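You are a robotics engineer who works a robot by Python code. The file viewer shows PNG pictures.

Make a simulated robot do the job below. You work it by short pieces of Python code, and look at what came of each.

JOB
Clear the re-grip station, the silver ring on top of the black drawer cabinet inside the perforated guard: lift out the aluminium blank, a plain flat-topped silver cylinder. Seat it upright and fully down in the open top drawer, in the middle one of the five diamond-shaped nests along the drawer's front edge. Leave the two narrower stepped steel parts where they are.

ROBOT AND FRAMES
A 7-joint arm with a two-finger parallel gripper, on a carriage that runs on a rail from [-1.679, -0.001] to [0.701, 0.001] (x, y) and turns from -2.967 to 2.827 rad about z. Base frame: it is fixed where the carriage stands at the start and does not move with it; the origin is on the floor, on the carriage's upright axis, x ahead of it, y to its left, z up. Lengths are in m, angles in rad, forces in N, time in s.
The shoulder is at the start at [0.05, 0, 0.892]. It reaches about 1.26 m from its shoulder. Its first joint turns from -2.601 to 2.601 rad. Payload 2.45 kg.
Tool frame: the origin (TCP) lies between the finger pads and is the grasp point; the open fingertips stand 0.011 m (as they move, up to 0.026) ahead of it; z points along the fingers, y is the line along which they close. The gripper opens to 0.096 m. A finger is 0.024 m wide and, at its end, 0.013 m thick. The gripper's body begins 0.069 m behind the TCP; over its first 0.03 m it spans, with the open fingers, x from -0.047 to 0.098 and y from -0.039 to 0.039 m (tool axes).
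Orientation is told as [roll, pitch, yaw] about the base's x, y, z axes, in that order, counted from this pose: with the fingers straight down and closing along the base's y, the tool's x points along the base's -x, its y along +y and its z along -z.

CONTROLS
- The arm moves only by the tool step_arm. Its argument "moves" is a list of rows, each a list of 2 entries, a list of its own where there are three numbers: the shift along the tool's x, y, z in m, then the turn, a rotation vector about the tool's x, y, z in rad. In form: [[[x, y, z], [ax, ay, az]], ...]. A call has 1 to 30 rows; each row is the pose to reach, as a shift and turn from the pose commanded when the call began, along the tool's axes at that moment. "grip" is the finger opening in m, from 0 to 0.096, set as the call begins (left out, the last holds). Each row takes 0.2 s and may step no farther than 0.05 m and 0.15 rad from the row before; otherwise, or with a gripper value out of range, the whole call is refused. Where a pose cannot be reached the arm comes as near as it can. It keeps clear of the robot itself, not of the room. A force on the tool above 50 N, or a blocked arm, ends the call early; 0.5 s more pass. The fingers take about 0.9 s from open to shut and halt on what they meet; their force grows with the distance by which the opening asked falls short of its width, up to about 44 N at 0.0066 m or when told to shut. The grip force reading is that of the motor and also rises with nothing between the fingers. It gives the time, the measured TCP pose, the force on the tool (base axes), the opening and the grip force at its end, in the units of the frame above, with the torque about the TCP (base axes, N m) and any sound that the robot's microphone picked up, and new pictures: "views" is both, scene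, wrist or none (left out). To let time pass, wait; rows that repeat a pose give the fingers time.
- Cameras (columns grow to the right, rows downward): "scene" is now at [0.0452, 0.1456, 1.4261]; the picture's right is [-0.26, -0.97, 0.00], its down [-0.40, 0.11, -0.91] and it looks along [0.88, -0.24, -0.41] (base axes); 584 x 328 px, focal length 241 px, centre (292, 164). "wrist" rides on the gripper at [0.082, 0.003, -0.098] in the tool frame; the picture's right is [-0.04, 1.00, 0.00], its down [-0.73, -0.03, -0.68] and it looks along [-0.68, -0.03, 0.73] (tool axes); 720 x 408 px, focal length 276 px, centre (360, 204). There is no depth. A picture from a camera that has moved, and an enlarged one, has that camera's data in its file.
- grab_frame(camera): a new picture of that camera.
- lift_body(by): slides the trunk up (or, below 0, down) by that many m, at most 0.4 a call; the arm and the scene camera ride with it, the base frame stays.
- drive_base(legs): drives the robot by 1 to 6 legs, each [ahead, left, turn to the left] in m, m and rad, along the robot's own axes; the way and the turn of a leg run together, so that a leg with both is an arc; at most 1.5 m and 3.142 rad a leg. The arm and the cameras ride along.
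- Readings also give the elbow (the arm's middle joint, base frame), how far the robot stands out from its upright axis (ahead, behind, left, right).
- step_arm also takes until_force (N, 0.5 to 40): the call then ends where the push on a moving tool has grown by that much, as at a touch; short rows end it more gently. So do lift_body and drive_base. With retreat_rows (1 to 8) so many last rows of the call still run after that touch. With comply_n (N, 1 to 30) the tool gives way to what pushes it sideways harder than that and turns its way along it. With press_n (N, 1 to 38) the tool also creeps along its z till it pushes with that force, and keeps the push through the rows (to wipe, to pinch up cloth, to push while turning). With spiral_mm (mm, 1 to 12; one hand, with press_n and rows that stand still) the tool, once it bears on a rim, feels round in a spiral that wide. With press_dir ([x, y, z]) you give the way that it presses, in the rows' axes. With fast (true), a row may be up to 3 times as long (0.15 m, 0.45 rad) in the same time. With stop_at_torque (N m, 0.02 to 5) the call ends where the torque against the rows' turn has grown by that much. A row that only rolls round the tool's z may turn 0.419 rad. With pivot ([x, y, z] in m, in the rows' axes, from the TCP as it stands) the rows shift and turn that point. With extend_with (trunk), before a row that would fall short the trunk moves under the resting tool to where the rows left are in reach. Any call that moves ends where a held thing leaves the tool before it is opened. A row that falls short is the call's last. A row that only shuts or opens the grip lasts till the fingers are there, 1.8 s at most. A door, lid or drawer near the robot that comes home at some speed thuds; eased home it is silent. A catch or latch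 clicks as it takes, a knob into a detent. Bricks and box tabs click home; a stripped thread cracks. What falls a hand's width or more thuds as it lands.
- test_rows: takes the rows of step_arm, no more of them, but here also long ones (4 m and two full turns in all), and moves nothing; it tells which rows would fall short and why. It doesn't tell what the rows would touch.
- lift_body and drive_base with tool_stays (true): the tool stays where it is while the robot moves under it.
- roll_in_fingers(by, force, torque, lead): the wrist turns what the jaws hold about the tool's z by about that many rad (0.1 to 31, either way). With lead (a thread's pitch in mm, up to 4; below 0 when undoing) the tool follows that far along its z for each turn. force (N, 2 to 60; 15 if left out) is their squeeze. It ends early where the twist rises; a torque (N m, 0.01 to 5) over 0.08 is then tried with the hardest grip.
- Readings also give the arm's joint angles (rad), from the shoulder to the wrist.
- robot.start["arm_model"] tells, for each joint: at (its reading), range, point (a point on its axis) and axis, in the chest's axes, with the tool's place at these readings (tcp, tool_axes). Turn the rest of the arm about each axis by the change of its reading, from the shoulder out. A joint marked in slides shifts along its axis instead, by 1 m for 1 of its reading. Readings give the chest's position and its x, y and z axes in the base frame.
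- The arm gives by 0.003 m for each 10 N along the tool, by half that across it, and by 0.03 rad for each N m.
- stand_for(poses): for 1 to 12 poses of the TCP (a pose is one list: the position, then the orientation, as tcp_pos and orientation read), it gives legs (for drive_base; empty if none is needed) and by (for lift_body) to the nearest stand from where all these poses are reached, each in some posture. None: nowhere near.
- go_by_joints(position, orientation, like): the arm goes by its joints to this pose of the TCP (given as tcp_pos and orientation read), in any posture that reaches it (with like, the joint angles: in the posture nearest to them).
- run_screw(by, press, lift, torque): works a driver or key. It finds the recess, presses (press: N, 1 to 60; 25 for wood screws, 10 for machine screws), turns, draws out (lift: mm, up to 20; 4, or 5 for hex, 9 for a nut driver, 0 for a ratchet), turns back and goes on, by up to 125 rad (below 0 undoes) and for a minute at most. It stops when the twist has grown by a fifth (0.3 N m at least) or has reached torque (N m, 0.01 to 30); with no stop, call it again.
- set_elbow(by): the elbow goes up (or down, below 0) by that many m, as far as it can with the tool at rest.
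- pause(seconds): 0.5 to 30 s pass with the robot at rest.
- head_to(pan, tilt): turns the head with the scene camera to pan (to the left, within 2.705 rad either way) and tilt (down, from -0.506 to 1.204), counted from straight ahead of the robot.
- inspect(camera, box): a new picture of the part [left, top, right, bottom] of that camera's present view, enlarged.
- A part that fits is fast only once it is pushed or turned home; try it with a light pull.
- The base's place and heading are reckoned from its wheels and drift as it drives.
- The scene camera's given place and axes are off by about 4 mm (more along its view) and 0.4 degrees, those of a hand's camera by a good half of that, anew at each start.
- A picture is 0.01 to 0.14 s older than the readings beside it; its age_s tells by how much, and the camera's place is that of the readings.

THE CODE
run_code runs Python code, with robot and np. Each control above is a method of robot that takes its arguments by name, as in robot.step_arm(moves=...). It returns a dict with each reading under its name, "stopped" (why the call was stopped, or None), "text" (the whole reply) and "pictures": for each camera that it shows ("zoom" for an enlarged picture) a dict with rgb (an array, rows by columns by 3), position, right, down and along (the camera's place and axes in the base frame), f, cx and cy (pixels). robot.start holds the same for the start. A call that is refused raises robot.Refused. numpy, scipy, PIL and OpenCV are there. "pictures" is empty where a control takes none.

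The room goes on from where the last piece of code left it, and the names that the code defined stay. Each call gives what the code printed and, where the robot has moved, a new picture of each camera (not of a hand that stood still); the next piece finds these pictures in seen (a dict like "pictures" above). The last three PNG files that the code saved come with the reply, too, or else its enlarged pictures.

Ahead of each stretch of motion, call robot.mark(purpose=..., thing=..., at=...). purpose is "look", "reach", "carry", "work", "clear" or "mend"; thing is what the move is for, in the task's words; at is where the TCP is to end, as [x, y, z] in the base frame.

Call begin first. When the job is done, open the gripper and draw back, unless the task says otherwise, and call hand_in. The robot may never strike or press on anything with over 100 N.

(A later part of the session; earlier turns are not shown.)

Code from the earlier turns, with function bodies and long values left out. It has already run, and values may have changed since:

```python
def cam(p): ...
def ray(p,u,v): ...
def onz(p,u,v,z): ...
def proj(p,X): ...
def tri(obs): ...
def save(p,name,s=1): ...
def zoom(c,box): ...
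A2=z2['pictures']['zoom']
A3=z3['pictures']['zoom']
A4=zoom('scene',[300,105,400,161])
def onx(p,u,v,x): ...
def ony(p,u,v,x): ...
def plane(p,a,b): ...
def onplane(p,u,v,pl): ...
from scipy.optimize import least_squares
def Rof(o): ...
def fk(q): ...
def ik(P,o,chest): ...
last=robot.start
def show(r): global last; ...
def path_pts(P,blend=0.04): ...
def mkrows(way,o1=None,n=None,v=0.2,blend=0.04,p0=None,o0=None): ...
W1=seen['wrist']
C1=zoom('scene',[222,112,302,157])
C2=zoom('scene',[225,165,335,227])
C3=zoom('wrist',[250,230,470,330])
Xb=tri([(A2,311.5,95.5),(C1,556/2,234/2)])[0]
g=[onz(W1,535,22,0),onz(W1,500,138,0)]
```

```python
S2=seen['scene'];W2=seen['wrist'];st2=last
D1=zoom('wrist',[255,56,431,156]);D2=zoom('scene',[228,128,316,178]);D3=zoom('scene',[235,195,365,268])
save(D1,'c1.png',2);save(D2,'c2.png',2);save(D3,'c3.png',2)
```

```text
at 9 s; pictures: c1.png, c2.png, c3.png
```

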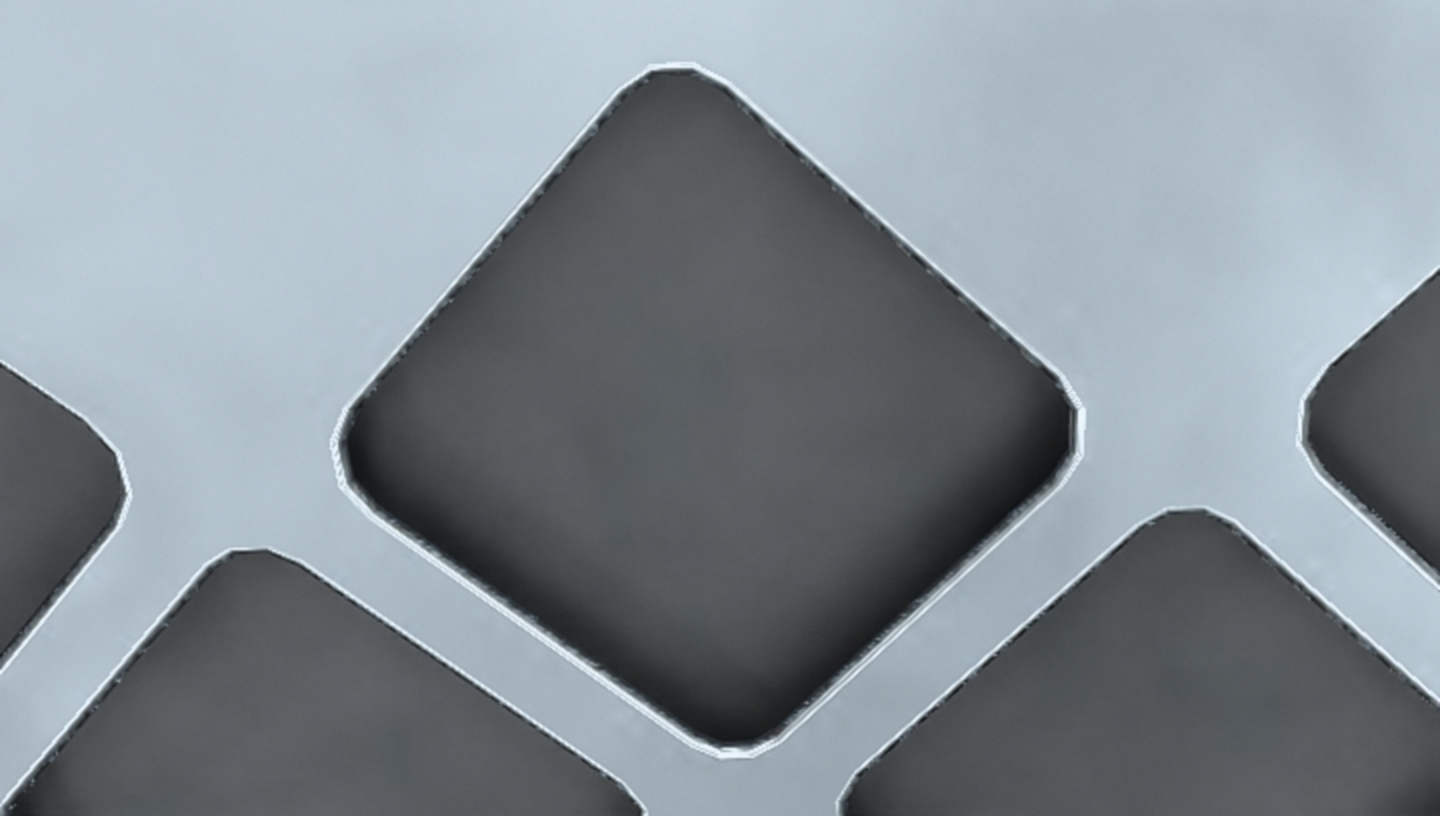

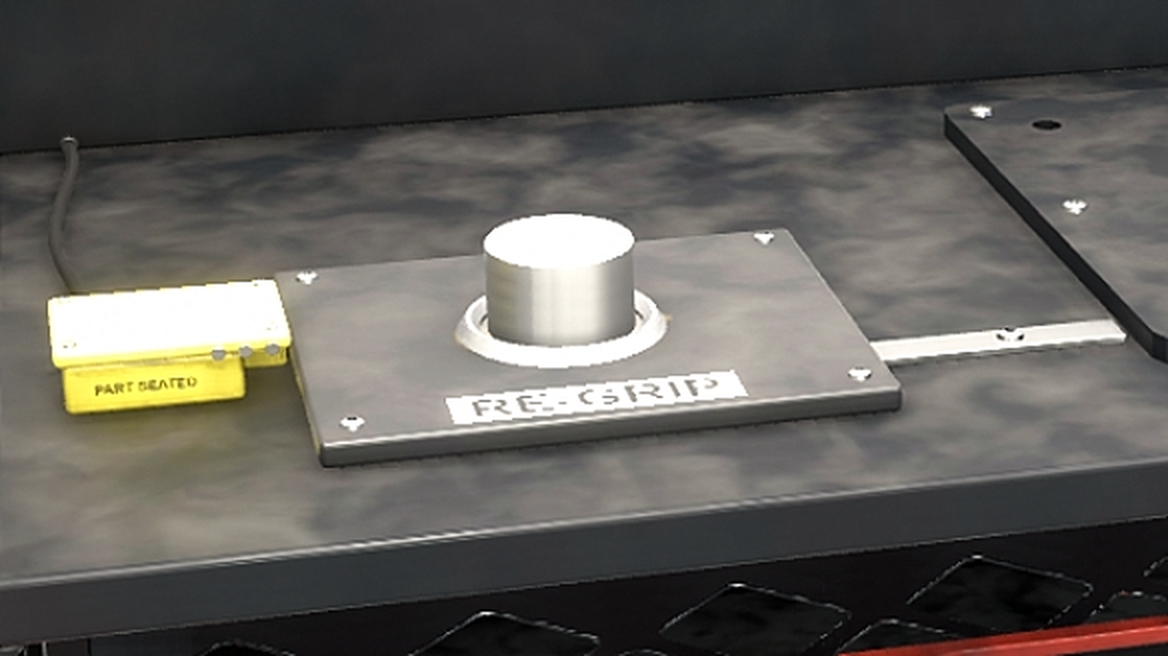

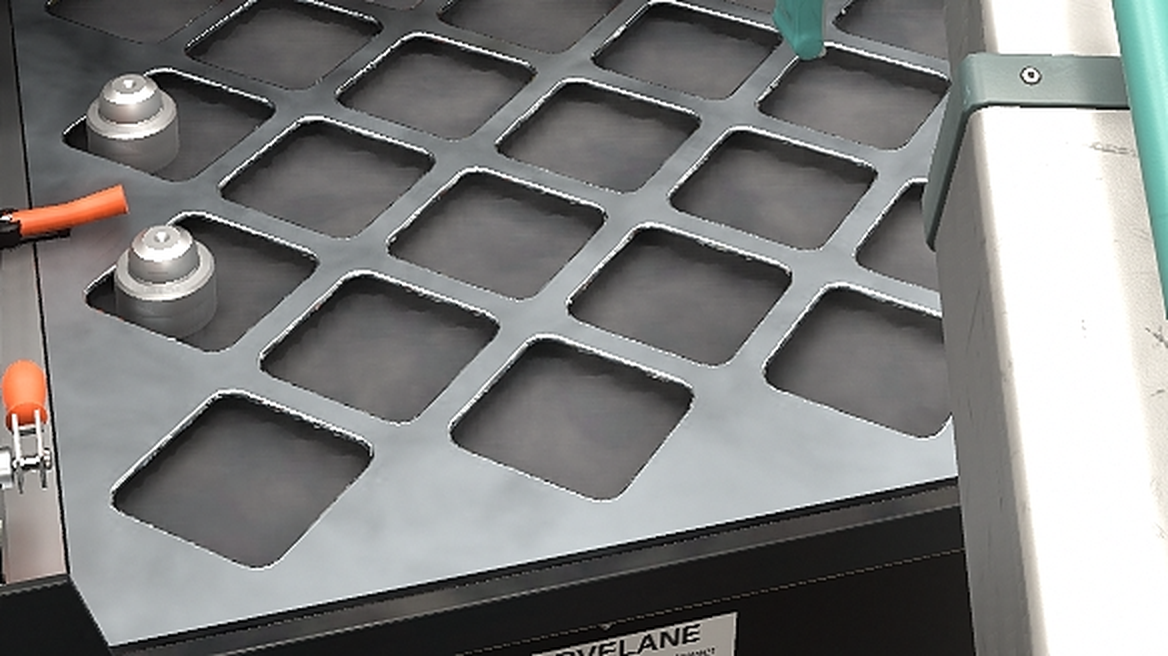

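```python
cn={'L':((879,400),(1081,432)),'R':((539,408),(336,455)),'F':((701,309),(673,65)),'B':((714,487),(736,754))}
for k,(a,b) in cn.items():
    print(k,tri([(C3,a[0]/2,a[1]/2),(D1,b[0]/2,b[1]/2)]),onz(D1,b[0]/2,b[1]/2,1.05))
E=[onz(D1,u/2,v/2,1.05) for u,v in [(480,255),(895,235),(925,608),(535,625)]];print(np.array(E))
print('side',abs((E[2]-E[0])@np.array([1,1,0]))/2**.5,abs((E[1]-E[3])@np.array([1,-1,0]))/2**.5)
print('blank',tri([(A2,311.5,95.5),(C1,556/2,234/2),(D2,559/2,240.5/2)]))
print(tri([(D3,764/2,372/2),(D1,1081/2,432/2)]),tri([(D3,930/2,437/2),(D1,673/2,65/2)]),tri([(D3,838/2,283/2),(D1,736/2,754/2)]))
```

```text
L (array([ 1.147 , -0.1677,  1.044 ]), [array([-2.6, -0.1]), array([ 5.5, -0. ])]) [ 1.1443 -0.1699  1.05  ]
R (array([ 1.1449, -0.2811,  1.0461]), [array([-3.3,  0.9]), array([ 7.3, -1.1])]) [ 1.1434 -0.2824  1.05  ]
F (array([ 1.0923, -0.2246,  1.045 ]), [array([-3.3,  0.3]), array([ 7.5, -0.5])]) [ 1.0909 -0.2262  1.05  ]
B (array([ 1.2014, -0.2248,  1.0435]), [array([-2.4,  0.3]), array([ 4.8, -0.4])]) [ 1.1976 -0.2259  1.05  ]
[[ 1.1148 -0.256   1.05  ]
 [ 1.1144 -0.197   1.05  ]
 [ 1.1722 -0.1939  1.05  ]
 [ 1.1727 -0.2562  1.05  ]]
side 0.08453792038532024 0.08309558573337304
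blank (array([ 1.6811, -0.0657,  1.2634]), [array([-1.,  0.]), array([-0.2,  0.5]), array([ 1.3, -0.7])])
(array([ 1.1464, -0.1683,  1.0487]), [array([2.1, 1.2]), array([4.9, 5. ])]) (array([ 1.0931, -0.2254,  1.0451]), [array([1.7, 0.4]), array([4.6, 3.1])]) (array([ 1.2001, -0.2258,  1.0465]), [array([0.6, 0.2]), array([1.2, 1.1])])
at 9 s; pictures: none, as the robot has not moved
```

```python
E1=zoom('scene',[234,214,276,238]);E2=zoom('wrist',[515,160,605,211])
save(E1,'c1.png',2);save(E2,'c2.png',2);save(A3,'c3.png',2)
```

```text
at 9 s; pictures: c1.png, c2.png, c3.png
```

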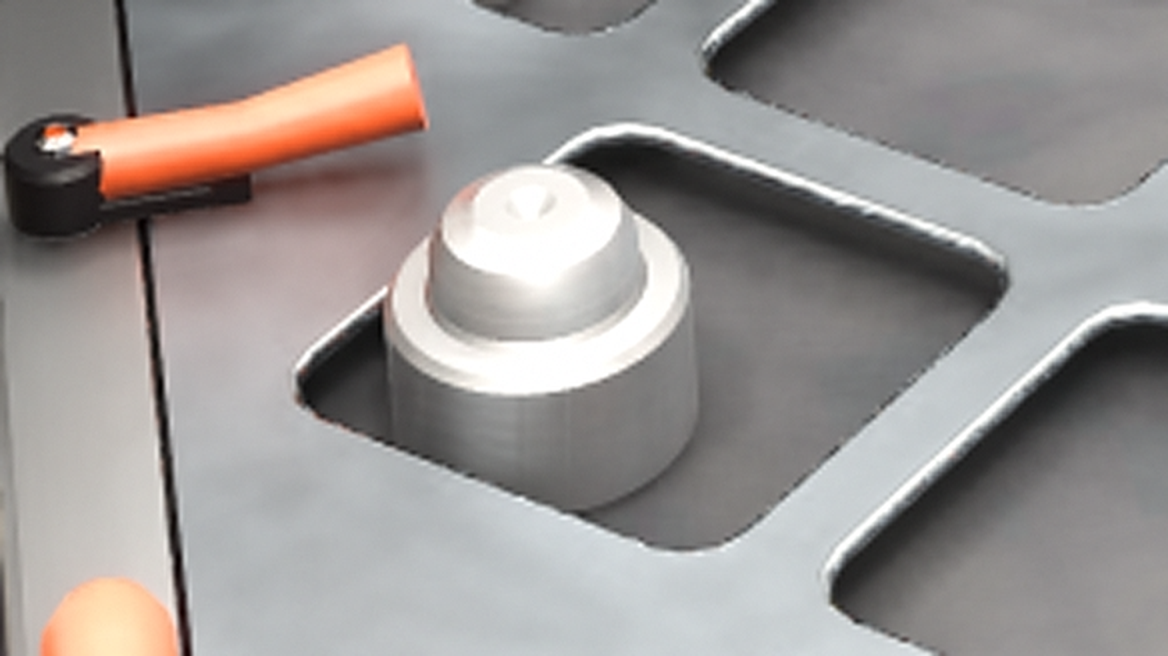

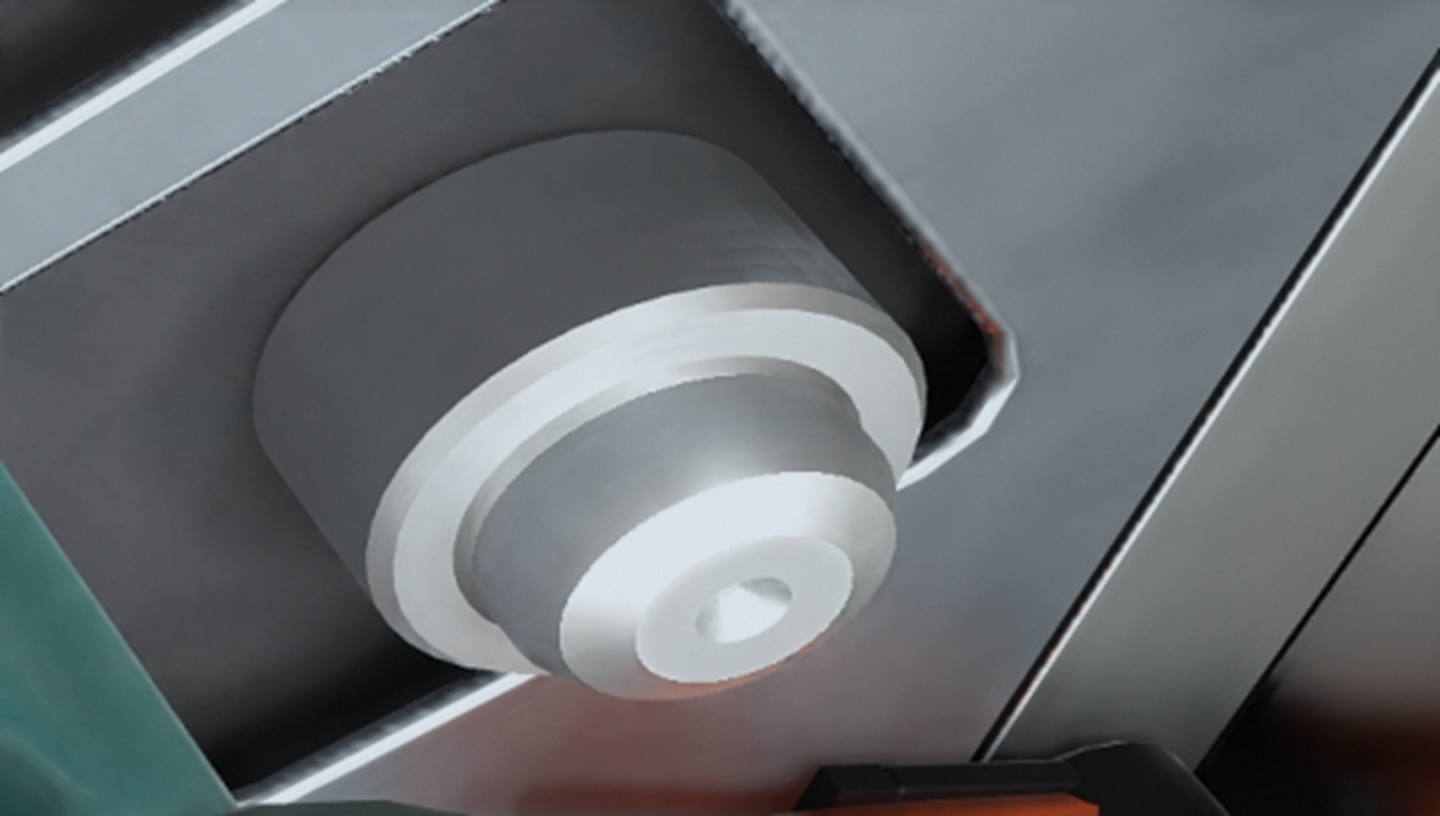

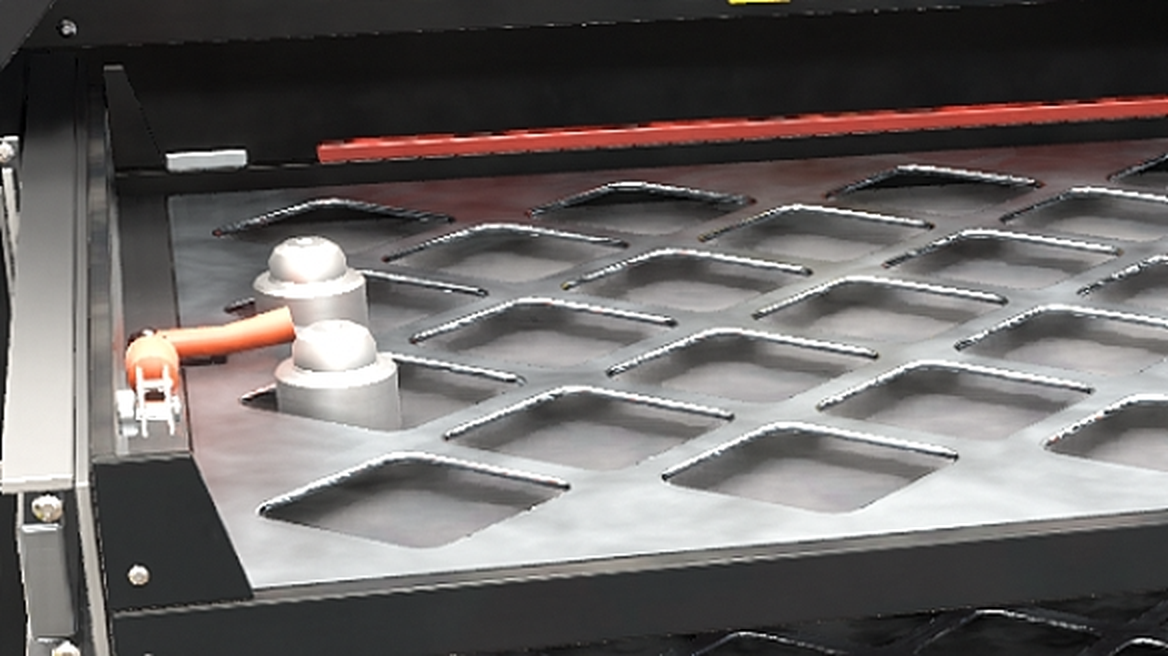

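```python
print('top',tri([(E1,529/2,202/2),(E2,744/2,610/2)]))
print('corner',tri([(E1,294/2,386/2),(E2,1015/2,360/2)]))
def fitcirc(obs,x0,fix=None):
    def full(x):
        x=np.array(x)
        for k,v in (fix or {}).items(): x[k]=v
        return x
    def f(x):
        x=full(x);return [np.linalg.norm(onz(p,u,v,x[2])[:2]-x[:2])-x[3] for p,u,v in obs]
    s=least_squares(f,x0,xtol=1e-12,gtol=1e-14);return full(s.x),np.round(s.fun*1000,2)
ob=[(E2,u/2,v/2) for u,v in [(254,390),(280,315),(350,237),(450,173),(550,137),(630,129),(700,139)]]+[(E1,u/2,v/2) for u,v in [(595,510),(640,490),(680,455),(697,420)]]
print(fitcirc(ob,[1.28,0.08,1.03,0.025]))
robot.mark(purpose='reach',thing='aluminium blank',at=[1.372,-0.202,1.28])
r=show(robot.drive_base(legs=[[0.293,0,0]]))
```

```text
top (array([1.2815, 0.0888, 1.0741]), [array([2.4, 5.9]), array([ 3.8, 10.3])])
corner (array([1.277 , 0.127 , 1.0475]), [array([ 4.8, 11.6]), array([ 8.1, 19.1])])
(array([1.2866, 0.0936, 1.0279, 0.0275]), array([-1.09,  0.66,  1.68,  2.06,  1.89,  1.01, -0.1 , -4.07, -2.37,
       -0.53,  0.84]))
time: 11.3
tcp_pos: [1.3823, -0.1987, 1.2787]
orientation: [0.001, 0.005, 0.001]
ft_force: [1.2, 0.8, -0.3]
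wrist_torque: [0.01, 0.06, 0.03]
width: 0.0958
grasp_force: 0.2
joint angles: [0.3, 1.991, 0.141, 0.147, -0.002, -1.995, -0.3]
elbow: [1.2963, -0.1724, 1.458]
trunk travel left (down, up): [-0.696, 0.014]
robot x, y, heading: [0.6755, 0.0033, 0.004]
stands out: [0.751, 2.567, 0.296, 0.271]
chest position: [0.679, 0.0003, 1.1915]
chest axes: [[1.0, 0.0029, -0.0019], [-0.0029, 1.0, 0.0], [0.0019, 0.0, 1.0]]
head pan, tilt: [-0.264, 0.422]
at 11 s; pictures: scene, wrist
```

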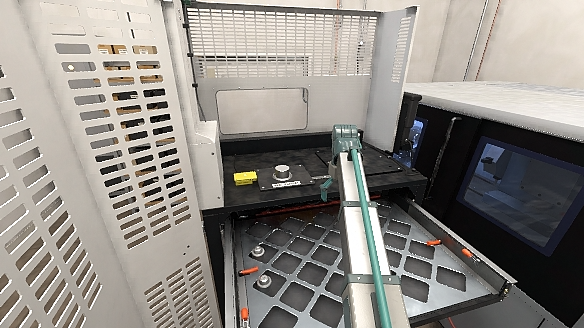

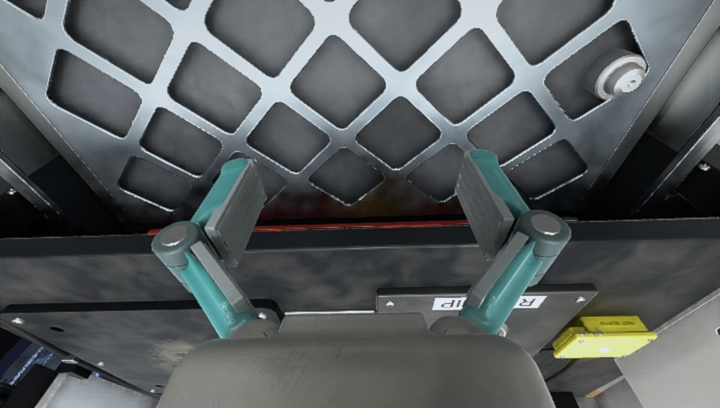

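```python
S3=seen['scene'];W3=seen['wrist'];st3=last
F1=zoom('scene',[250,156,322,196]);F2=zoom('wrist',[250,25,426,137]);F3=zoom('scene',[240,240,396,328])
save(F1,'c1.png',2);save(F2,'c2.png',2);save(F3,'c3.png',2)
print(F1['rgb'].shape,F2['rgb'].shape,F3['rgb'].shape)
```

```text
(328, 584, 3) (408, 720, 3) (328, 584, 3)
at 11 s; pictures: c1.png, c2.png, c3.png
```

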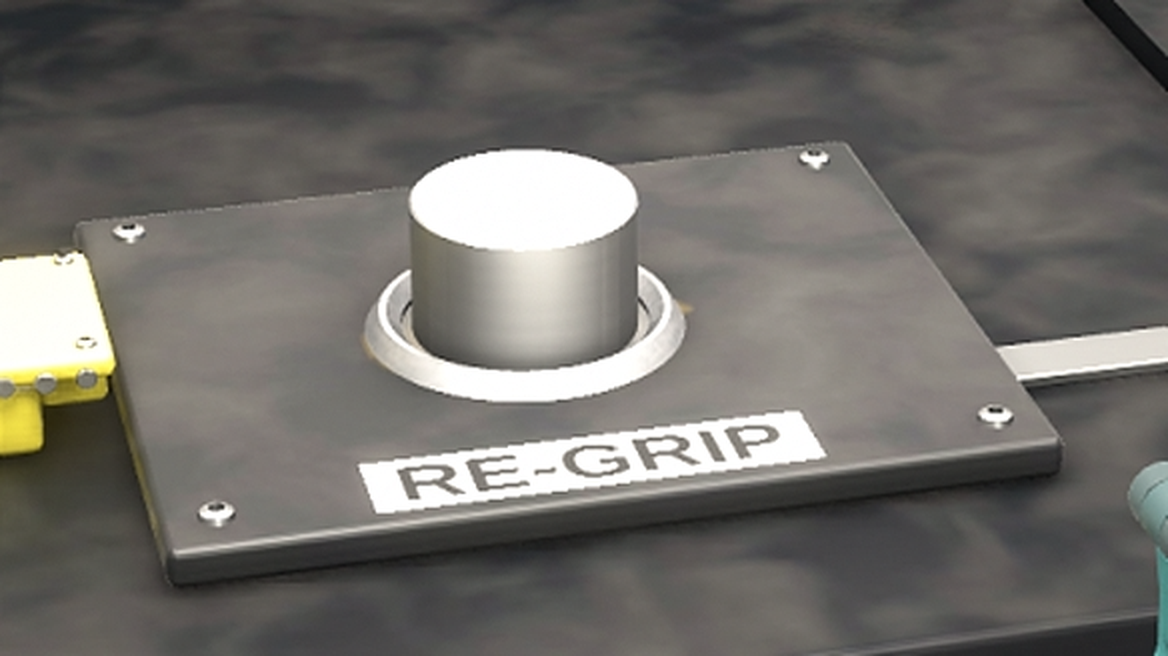

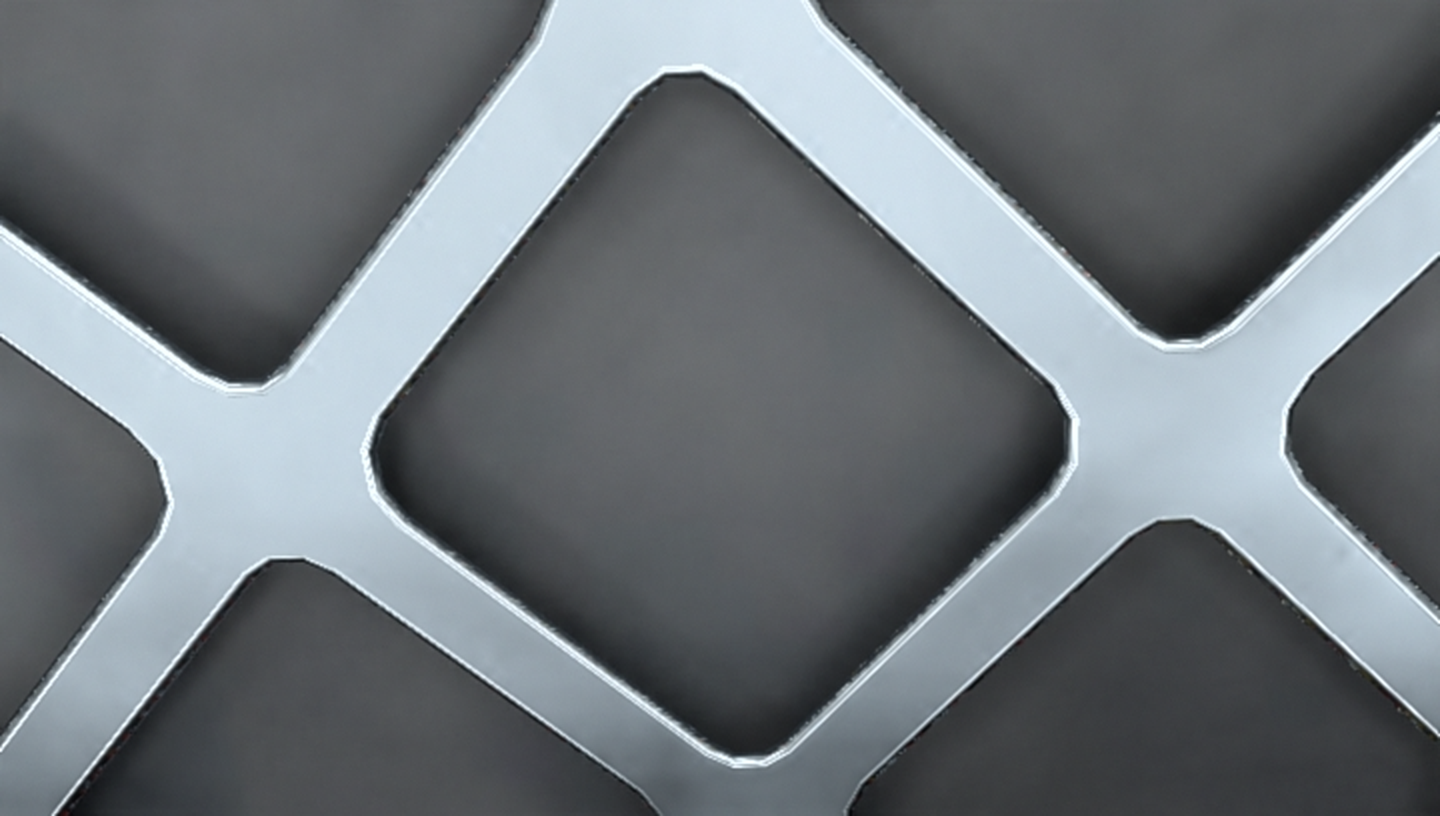

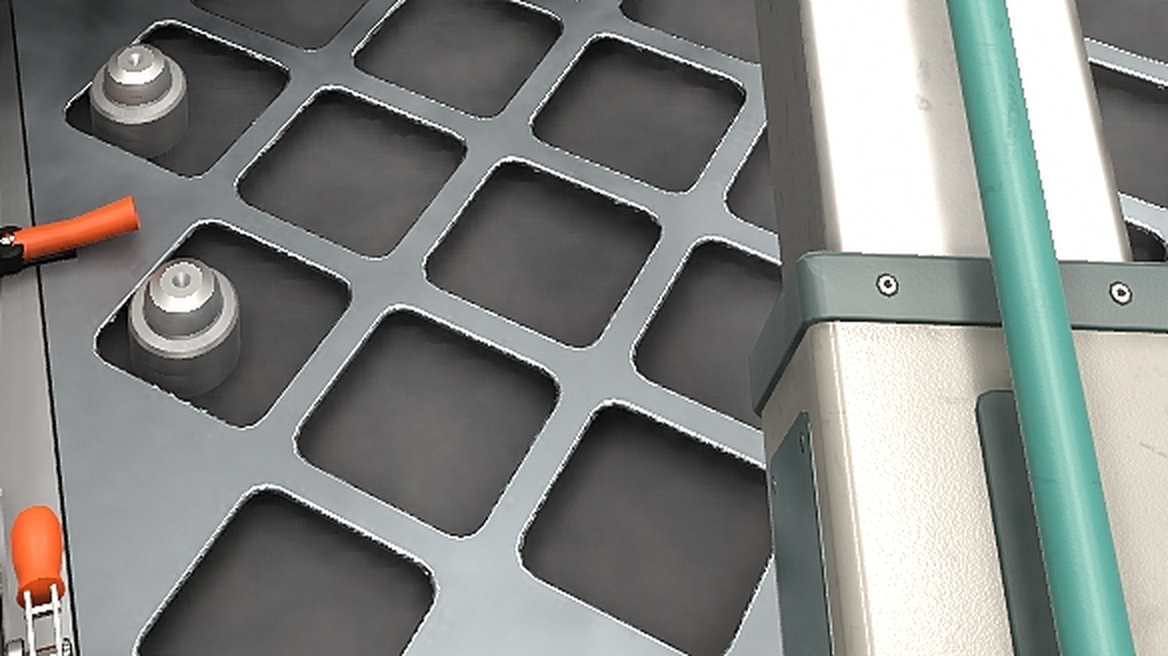

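```python
print('blank',tri([(A2,311.5,95.5),(C1,556/2,234/2),(D2,559/2,240.5/2),(F1,523.5/2,199/2)]))
print('screw FR',tri([(F1,995/2,414/2),(W3,390,303)]),'FL',tri([(F1,216/2,512/2),(W3,580,299.5)]))
print([onz(F2,u/2,v/2,1.047) for u,v in [(685,68),(1075,440),(750,764),(367,460)]])
print([onz(D1,u/2,v/2,1.047) for u,v in [(673,65),(1081,432),(736,754),(336,455)]])
print([onz(W2,u,v,1.047) for u,v in [(352,228),(381,245),(355,263),(326,247)]])
ch=np.array(last['chest position'])
for P in [[1.63,-0.067,1.32],[1.682,-0.067,1.31],[1.682,-0.067,1.26],[1.145,-0.225,1.07],[1.145,-0.225,1.15],[1.3,-0.18,1.26],[1.45,-0.14,1.31]]:
    print(P,ik(np.array(P),[0,0,0],ch))
rows,Wp=mkrows([[1.54,-0.09,1.305],[1.645,-0.066,1.31]],o1=[0,0,0],blend=0.1)
print(Wp);print(robot.test_rows(moves=rows)['text'])
Ra=Rof(last['orientation']);p0=np.array(last['tcp_pos'])
print(robot.test_rows(moves=[[list(Ra.T@(np.array(P)-p0)),rows[-1][1]] for P in [[1.682,-0.067,1.31],[1.682,-0.067,1.26],[1.682,-0.067,1.31],[1.45,-0.14,1.31],[1.145,-0.225,1.15],[1.145,-0.225,1.06]]])['text'])
```

```text
blank (array([ 1.6806, -0.0651,  1.2633]), [array([-1.7,  0.2]), array([-0.8,  0.8]), array([ 0.7, -0.3]), array([ 3. , -1.3])])
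screw FR (array([ 1.5961, -0.173 ,  1.2225]), [array([0.1, 3. ]), array([-0.1,  1.5])]) FL (array([1.5955, 0.037 , 1.2234]), [array([0.3, 3.6]), array([0.4, 1.7])])
[array([ 1.3631, -0.2255,  1.047 ]), array([ 1.4166, -0.1688,  1.047 ]), array([ 1.4706, -0.225 ,  1.047 ]), array([ 1.4154, -0.282 ,  1.047 ])]
[array([ 1.0918, -0.2265,  1.047 ]), array([ 1.1456, -0.1696,  1.047 ]), array([ 1.1994, -0.2262,  1.047 ]), array([ 1.1447, -0.2831,  1.047 ])]
[array([ 1.3612, -0.2261,  1.047 ]), array([ 1.4107, -0.1742,  1.047 ]), array([ 1.4662, -0.2262,  1.047 ]), array([ 1.4126, -0.2786,  1.047 ])]
[1.63, -0.067, 1.32] (array([ 0.0746,  1.9357,  0.2537,  0.2537,  0.0001, -1.9357, -0.0745]), True)
[1.682, -0.067, 1.31] (array([ 0.0705,  1.9082,  0.2763,  0.2763,  0.0001, -1.9082, -0.0704]), True)
[1.682, -0.067, 1.26] (array([ 0.0705,  1.8609,  0.2686,  0.2686,  0.0001, -1.8608, -0.0704]), True)
[1.145, -0.225, 1.07] (array([ 0.4964,  1.7693,  0.0113,  0.0113,  0.0001, -1.7692, -0.4963]), True)
[1.145, -0.225, 1.15] (array([ 0.4964,  1.9254,  0.0223,  0.0223,  0.0001, -1.9253, -0.4963]), True)
[1.3, -0.18, 1.26] (array([ 0.3059,  2.0152,  0.1017,  0.1017,  0.0001, -2.0152, -0.3058]), False)
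[1.45, -0.14, 1.31] (array([ 0.1922,  1.9989,  0.1737,  0.1737,  0.0001, -1.9988, -0.1921]), True)
[[ 1.3898 -0.1935  1.28  ]
 [ 1.4099 -0.1797  1.2833]
 [ 1.4413 -0.158   1.2885]
 [ 1.4729 -0.1366  1.2937]
 [ 1.5058 -0.1172  1.2984]
 [ 1.5401 -0.1002  1.3024]
 [ 1.5756 -0.0859  1.3057]
 [ 1.6122 -0.0742  1.3083]
 [ 1.636  -0.0681  1.3096]
 [ 1.645  -0.066   1.31  ]]
every row is in reach
every row is in reach
at 11 s; pictures: scene, wrist
```

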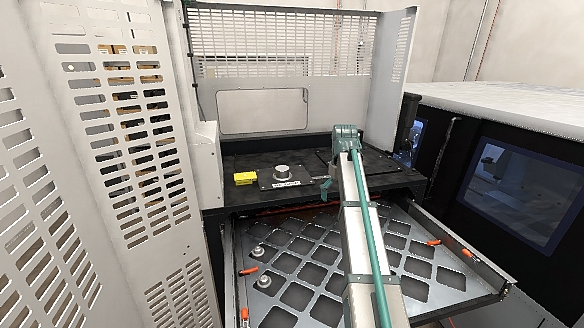

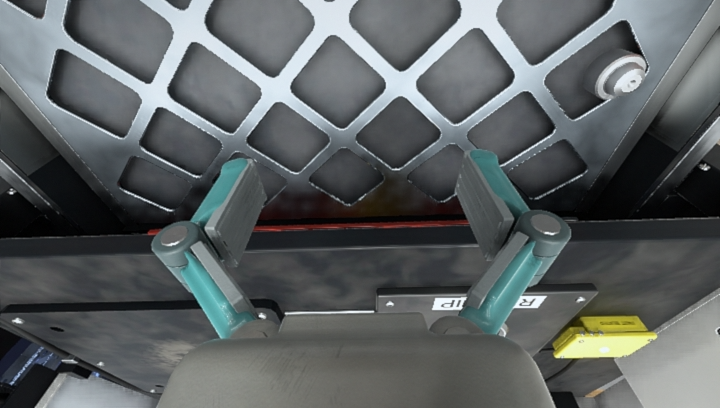

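```python
tg=[1.678,-0.066,1.305]
rows,Wp=mkrows([[1.56,-0.10,1.305],tg],o1=[0,0,0],blend=0.12)
robot.mark(purpose='reach',thing='aluminium blank',at=tg)
r=show(robot.step_arm(moves=rows,views='both'))
W4=r['pictures']['wrist']
G1=zoom('wrist',[220,80,500,239]);G2=zoom('scene',[240,140,340,196])
save(G1,'c1.png',2);save(G2,'c2.png',2)
```

```text
time: 13.9
tcp_pos: [1.6756, -0.0652, 1.3049]
orientation: [-0.001, 0.004, 0.001]
ft_force: [0.5, -0.6, 0.2]
wrist_torque: [-0.04, 0.0, 0.0]
width: 0.0958
grasp_force: 0.1
joint angles: [0.073, 1.904, 0.271, 0.276, -0.002, -1.908, -0.072]
elbow: [1.5826, -0.0582, 1.4884]
joints allow a turn about the tool's z of: [2.967, -2.793]
trunk travel left (down, up): [-0.696, 0.014]
robot x, y, heading: [0.6754, 0.0033, 0.004]
stands out: [1.046, 2.567, 0.296, 0.218]
chest position: [0.6771, 0.0016, 1.1916]
chest axes: [[1.0, 0.0029, 0.0], [-0.0029, 1.0, 0.0], [0.0, 0.0, 1.0]]
head pan, tilt: [-0.264, 0.422]
at 14 s; pictures: scene, wrist, c1.png, c2.png
```

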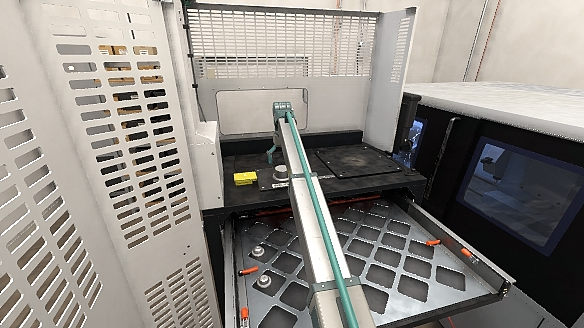

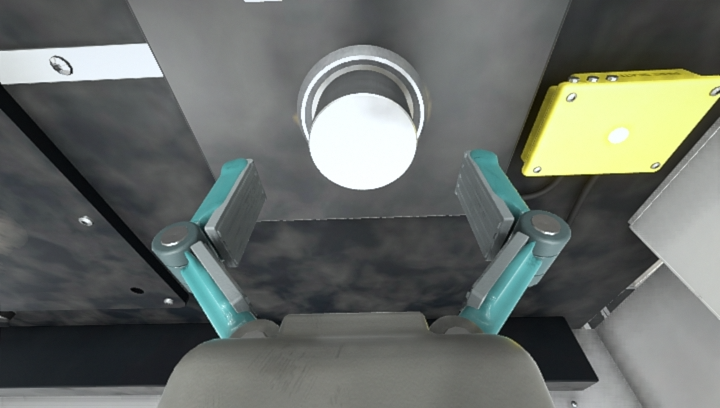

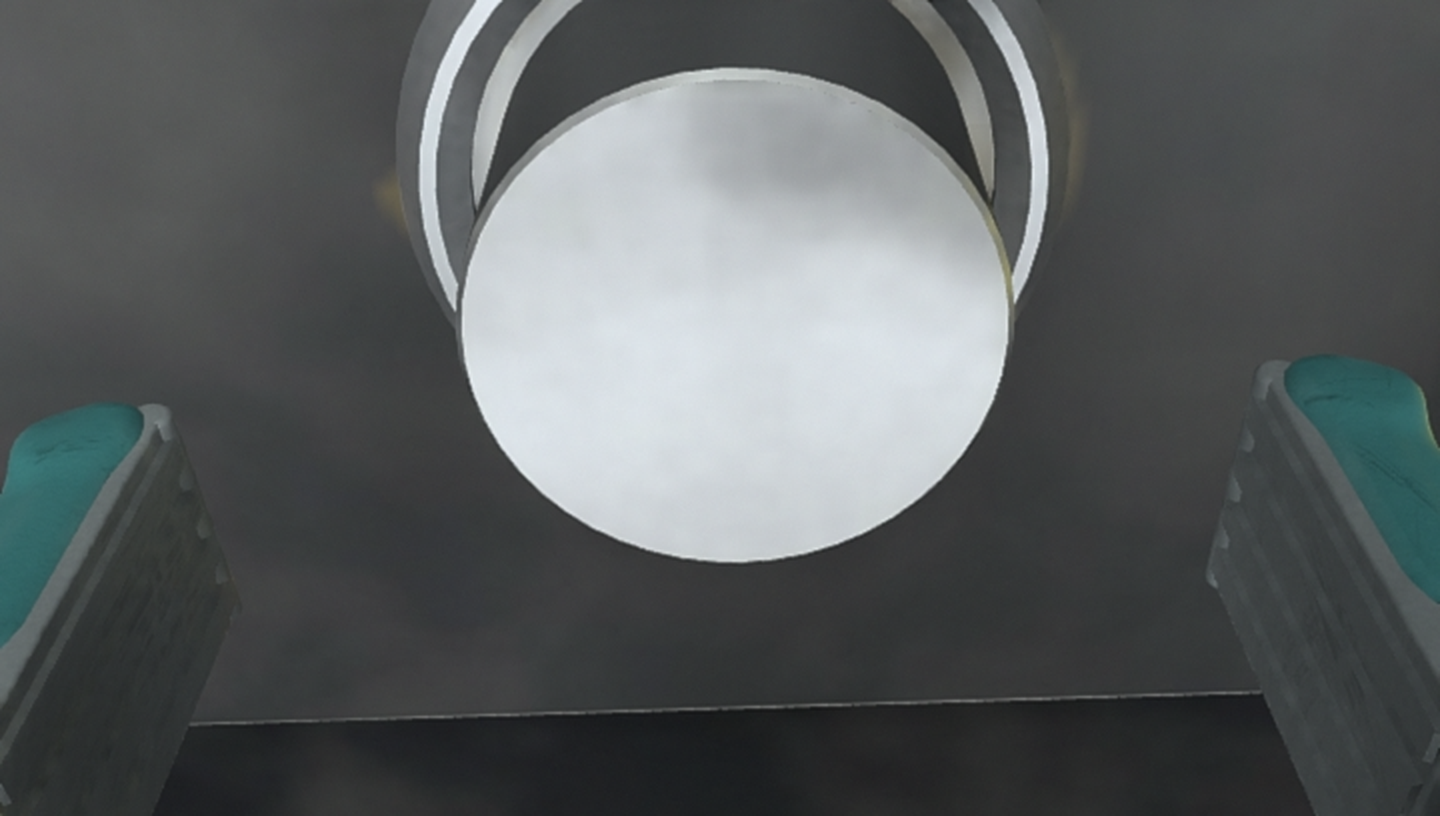

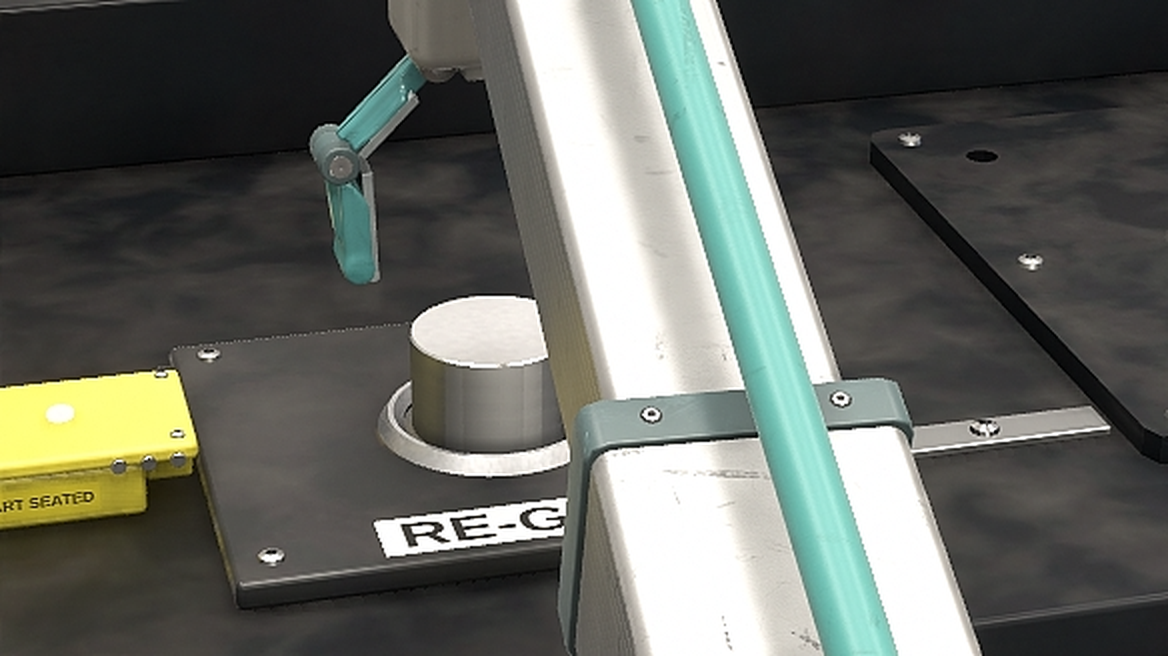

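```python
obT=[(G1,u/2,v/2) for u,v in [(735,80),(1008,315),(738,562),(462,328),(540,492),(940,482),(560,137),(920,133)]]
for z in (1.258,1.263,1.268): print(fitcirc(obT,[1.68,-0.066,z,0.032],{2:z}))
obS=[(F1,u/2,v/2) for u,v in [(410,202),(637,197),(524,149),(524,249)]]
print(fitcirc(obT+obS,[1.68,-0.066,1.263,0.032]))
G3=zoom('wrist',[275,35,451,135]);save(G3,'c1.png',2)
# finger tips in the tool frame, as the camera sees them
Rt=Rof(last['orientation']);pt=np.array(last['tcp_pos'])
for (u,v),sy in [((165,408),-1),((241,603),-1),((1262,365),1),((1207,578),1)]:
    n=Rt[:,1];X=onplane(G1,u/2,v/2,(n,n@pt+sy*0.048));print(Rt.T@(X-pt))
```

```text
(array([ 1.6818, -0.0644,  1.258 ,  0.0319]), array([-0.15, -0.36, -0.01, -0.07,  0.15,  0.04, -0.11,  0.52]))
(array([ 1.6788, -0.0644,  1.263 ,  0.0308]), array([-0.15, -0.35, -0.01, -0.07,  0.15,  0.04, -0.11,  0.5 ]))
(array([ 1.6757, -0.0643,  1.268 ,  0.0297]), array([-0.14, -0.34, -0.01, -0.06,  0.14,  0.04, -0.11,  0.48]))
(array([ 1.6785, -0.0639,  1.2639,  0.031 ]), array([-0.29, -1.18, -0.7 ,  0.01, -0.08, -0.92, -0.04,  0.02,  1.21,
       -0.65,  1.55,  1.06]))
[ 0.0152 -0.048   0.0056]
[-0.0082 -0.048   0.0067]
[0.012  0.048  0.0117]
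[-0.013   0.048   0.0119]
at 14 s; pictures: c1.png
```

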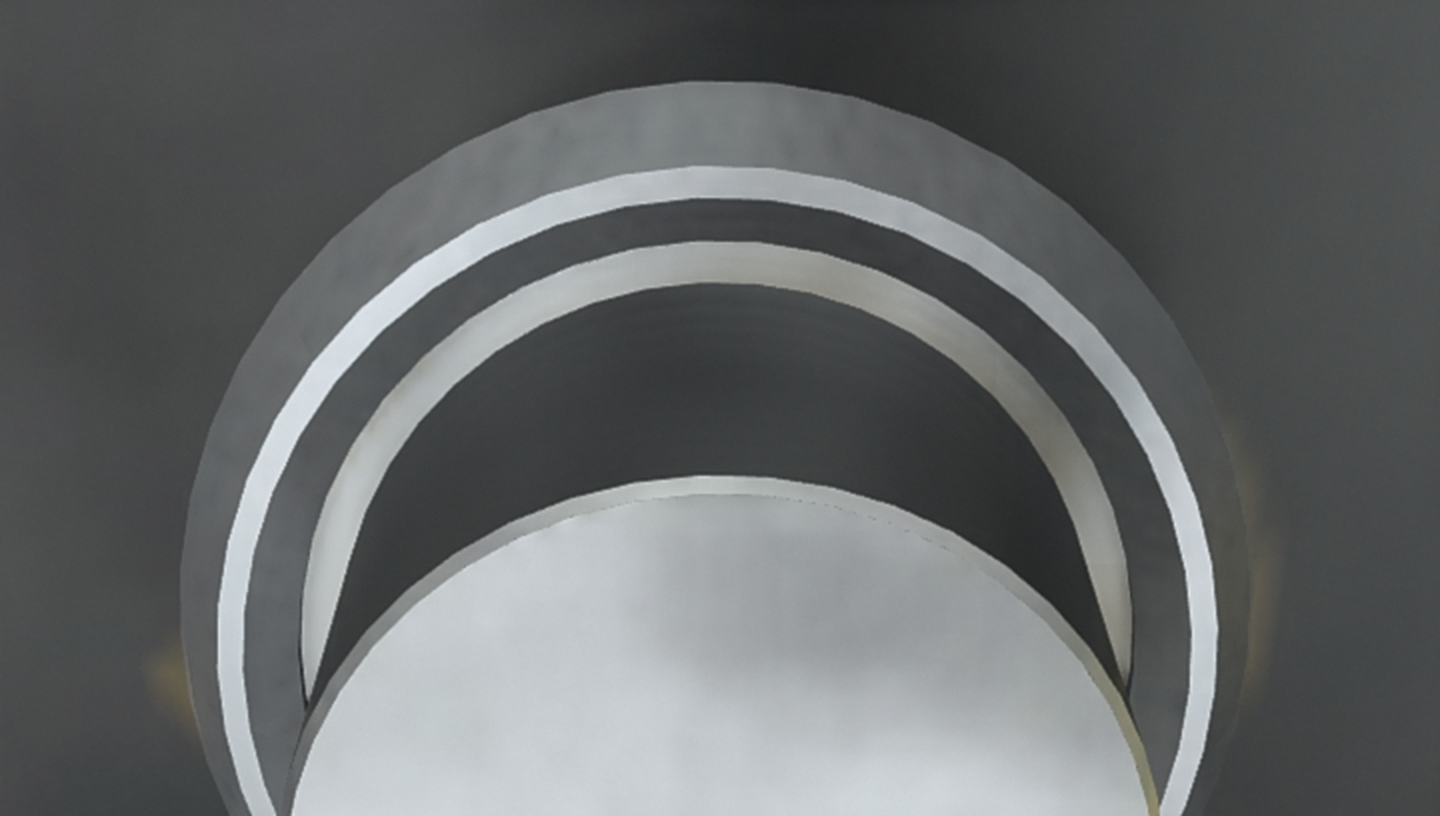

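```python
obF=[(G3,u/2,v/2) for u,v in [(720,282),(600,299),(500,345),(420,420),(370,505),(850,304),(950,357),(1030,440)]]
print(fitcirc(obF,[1.6788,-0.0644,1.22,0.0318],{0:1.6788,3:0.0318}))
print(fitcirc(obF,[1.6788,-0.0644,1.22,0.0318],{0:1.6788}))
obR=[(G3,u/2,v/2) for u,v in [(720,198),(243,660),(1190,630),(400,320),(1030,310)]]
print(fitcirc(obR,[1.6788,-0.0644,1.22,0.0318],{0:1.6788}))
# finger link geometry
for (u,v),sy in [((175,235),-1),((546,224),1)]:
    n=Rt[:,0];X=onplane(W4,u,v,(n,n@pt+0.02));print(Rt.T@(X-pt))
for (u,v) in [(338,165),(358,283),(376,278),(368,172),(432,55)]:
    n=Rt[:,0];X=onplane(G2,u/2,v/2,(n,n@pt+(0.02 if v==165 else 0.012)));print(Rt.T@(X-pt))
```

```text
(array([ 1.6788, -0.0644,  1.2259,  0.0318]), array([ 0.06,  0.13,  0.17, -0.1 , -0.39,  0.02, -0.08, -0.32]))
(array([ 1.6788, -0.0646,  1.2236,  0.0313]), array([-0.09, -0.01,  0.13,  0.02, -0.07, -0.03,  0.02,  0.02]))
(array([ 1.6788, -0.0645,  1.2296,  0.0384]), array([ 0.12,  0.07, -0.03, -0.16,  0.01]))
[ 0.02   -0.0562 -0.0421]
[ 0.02    0.0551 -0.0414]
[ 0.02    0.0628 -0.0423]
[0.012  0.056  0.0084]
[0.012  0.0492 0.0072]
[ 0.012   0.0507 -0.0352]
[ 0.012   0.0257 -0.0779]
at 14 s; pictures: none, as the robot has not moved
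```

```python
tg=[1.680,-0.0655,1.2645]
rows,Wp=mkrows([[1.680,-0.0655,1.285],tg],n=5,blend=0.015)
robot.mark(purpose='reach',thing='aluminium blank',at=tg)
r=show(robot.step_arm(moves=rows,views='wrist'))
H0=zoom('wrist',[220,110,500,269]);save(H0,'c1.png',2)
e=np.array(r['tcp_pos'])-tg;print(e)
if r['stopped'] is None and np.abs(e).max()<0.003:
    r=show(robot.step_arm(moves=[[[0,0,0],[0,0,0]]],grip=0.0,views='both'))
    H1=zoom('wrist',[220,110,500,269]);H2=zoom('scene',[250,150,322,190]);save(H1,'c2.png',2);save(H2,'c3.png',2)
```

```text
time: 15.3
tcp_pos: [1.678, -0.0664, 1.2664]
orientation: [-0.003, 0.002, 0.003]
ft_force: [-0.1, -0.2, 0.0]
wrist_torque: [-0.03, -0.01, 0.02]
width: 0.0958
grasp_force: 0.1
joint angles: [0.073, 1.868, 0.267, 0.272, -0.002, -1.869, -0.073]
elbow: [1.5862, -0.0598, 1.4553]
joints allow a turn about the tool's z of: [2.967, -2.793]
trunk travel left (down, up): [-0.696, 0.014]
robot x, y, heading: [0.6754, 0.0033, 0.004]
stands out: [1.049, 2.567, 0.296, 0.218]
chest position: [0.6772, 0.0015, 1.1916]
chest axes: [[1.0, 0.0029, 0.0], [-0.0029, 1.0, 0.0], [0.0, 0.0, 1.0]]
head pan, tilt: [-0.264, 0.422]
[-0.002  -0.0009  0.0019]
time: 16.5
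tcp_pos: [1.6789, -0.0657, 1.2665]
orientation: [-0.003, 0.002, 0.003]
ft_force: [0.8, 1.5, 0.4]
mean force: [0.07, -0.04, 0.36]
wrist_torque: [0.01, -0.02, 0.04]
width: 0.0635
grasp_force: 42.7
joint angles: [0.073, 1.868, 0.267, 0.272, -0.002, -1.869, -0.072]
elbow: [1.5862, -0.0598, 1.4553]
joints allow a turn about the tool's z of: [2.967, -2.793]
trunk travel left (down, up): [-0.696, 0.014]
robot x, y, heading: [0.6755, 0.0033, 0.004]
stands out: [1.049, 2.567, 0.296, 0.218]
chest position: [0.6771, 0.0016, 1.1916]
chest axes: [[1.0, 0.0029, 0.0], [-0.0029, 1.0, 0.0], [0.0, 0.0, 1.0]]
head pan, tilt: [-0.264, 0.422]
at 17 s; pictures: scene, wrist, c1.png, c2.png, c3.png
```

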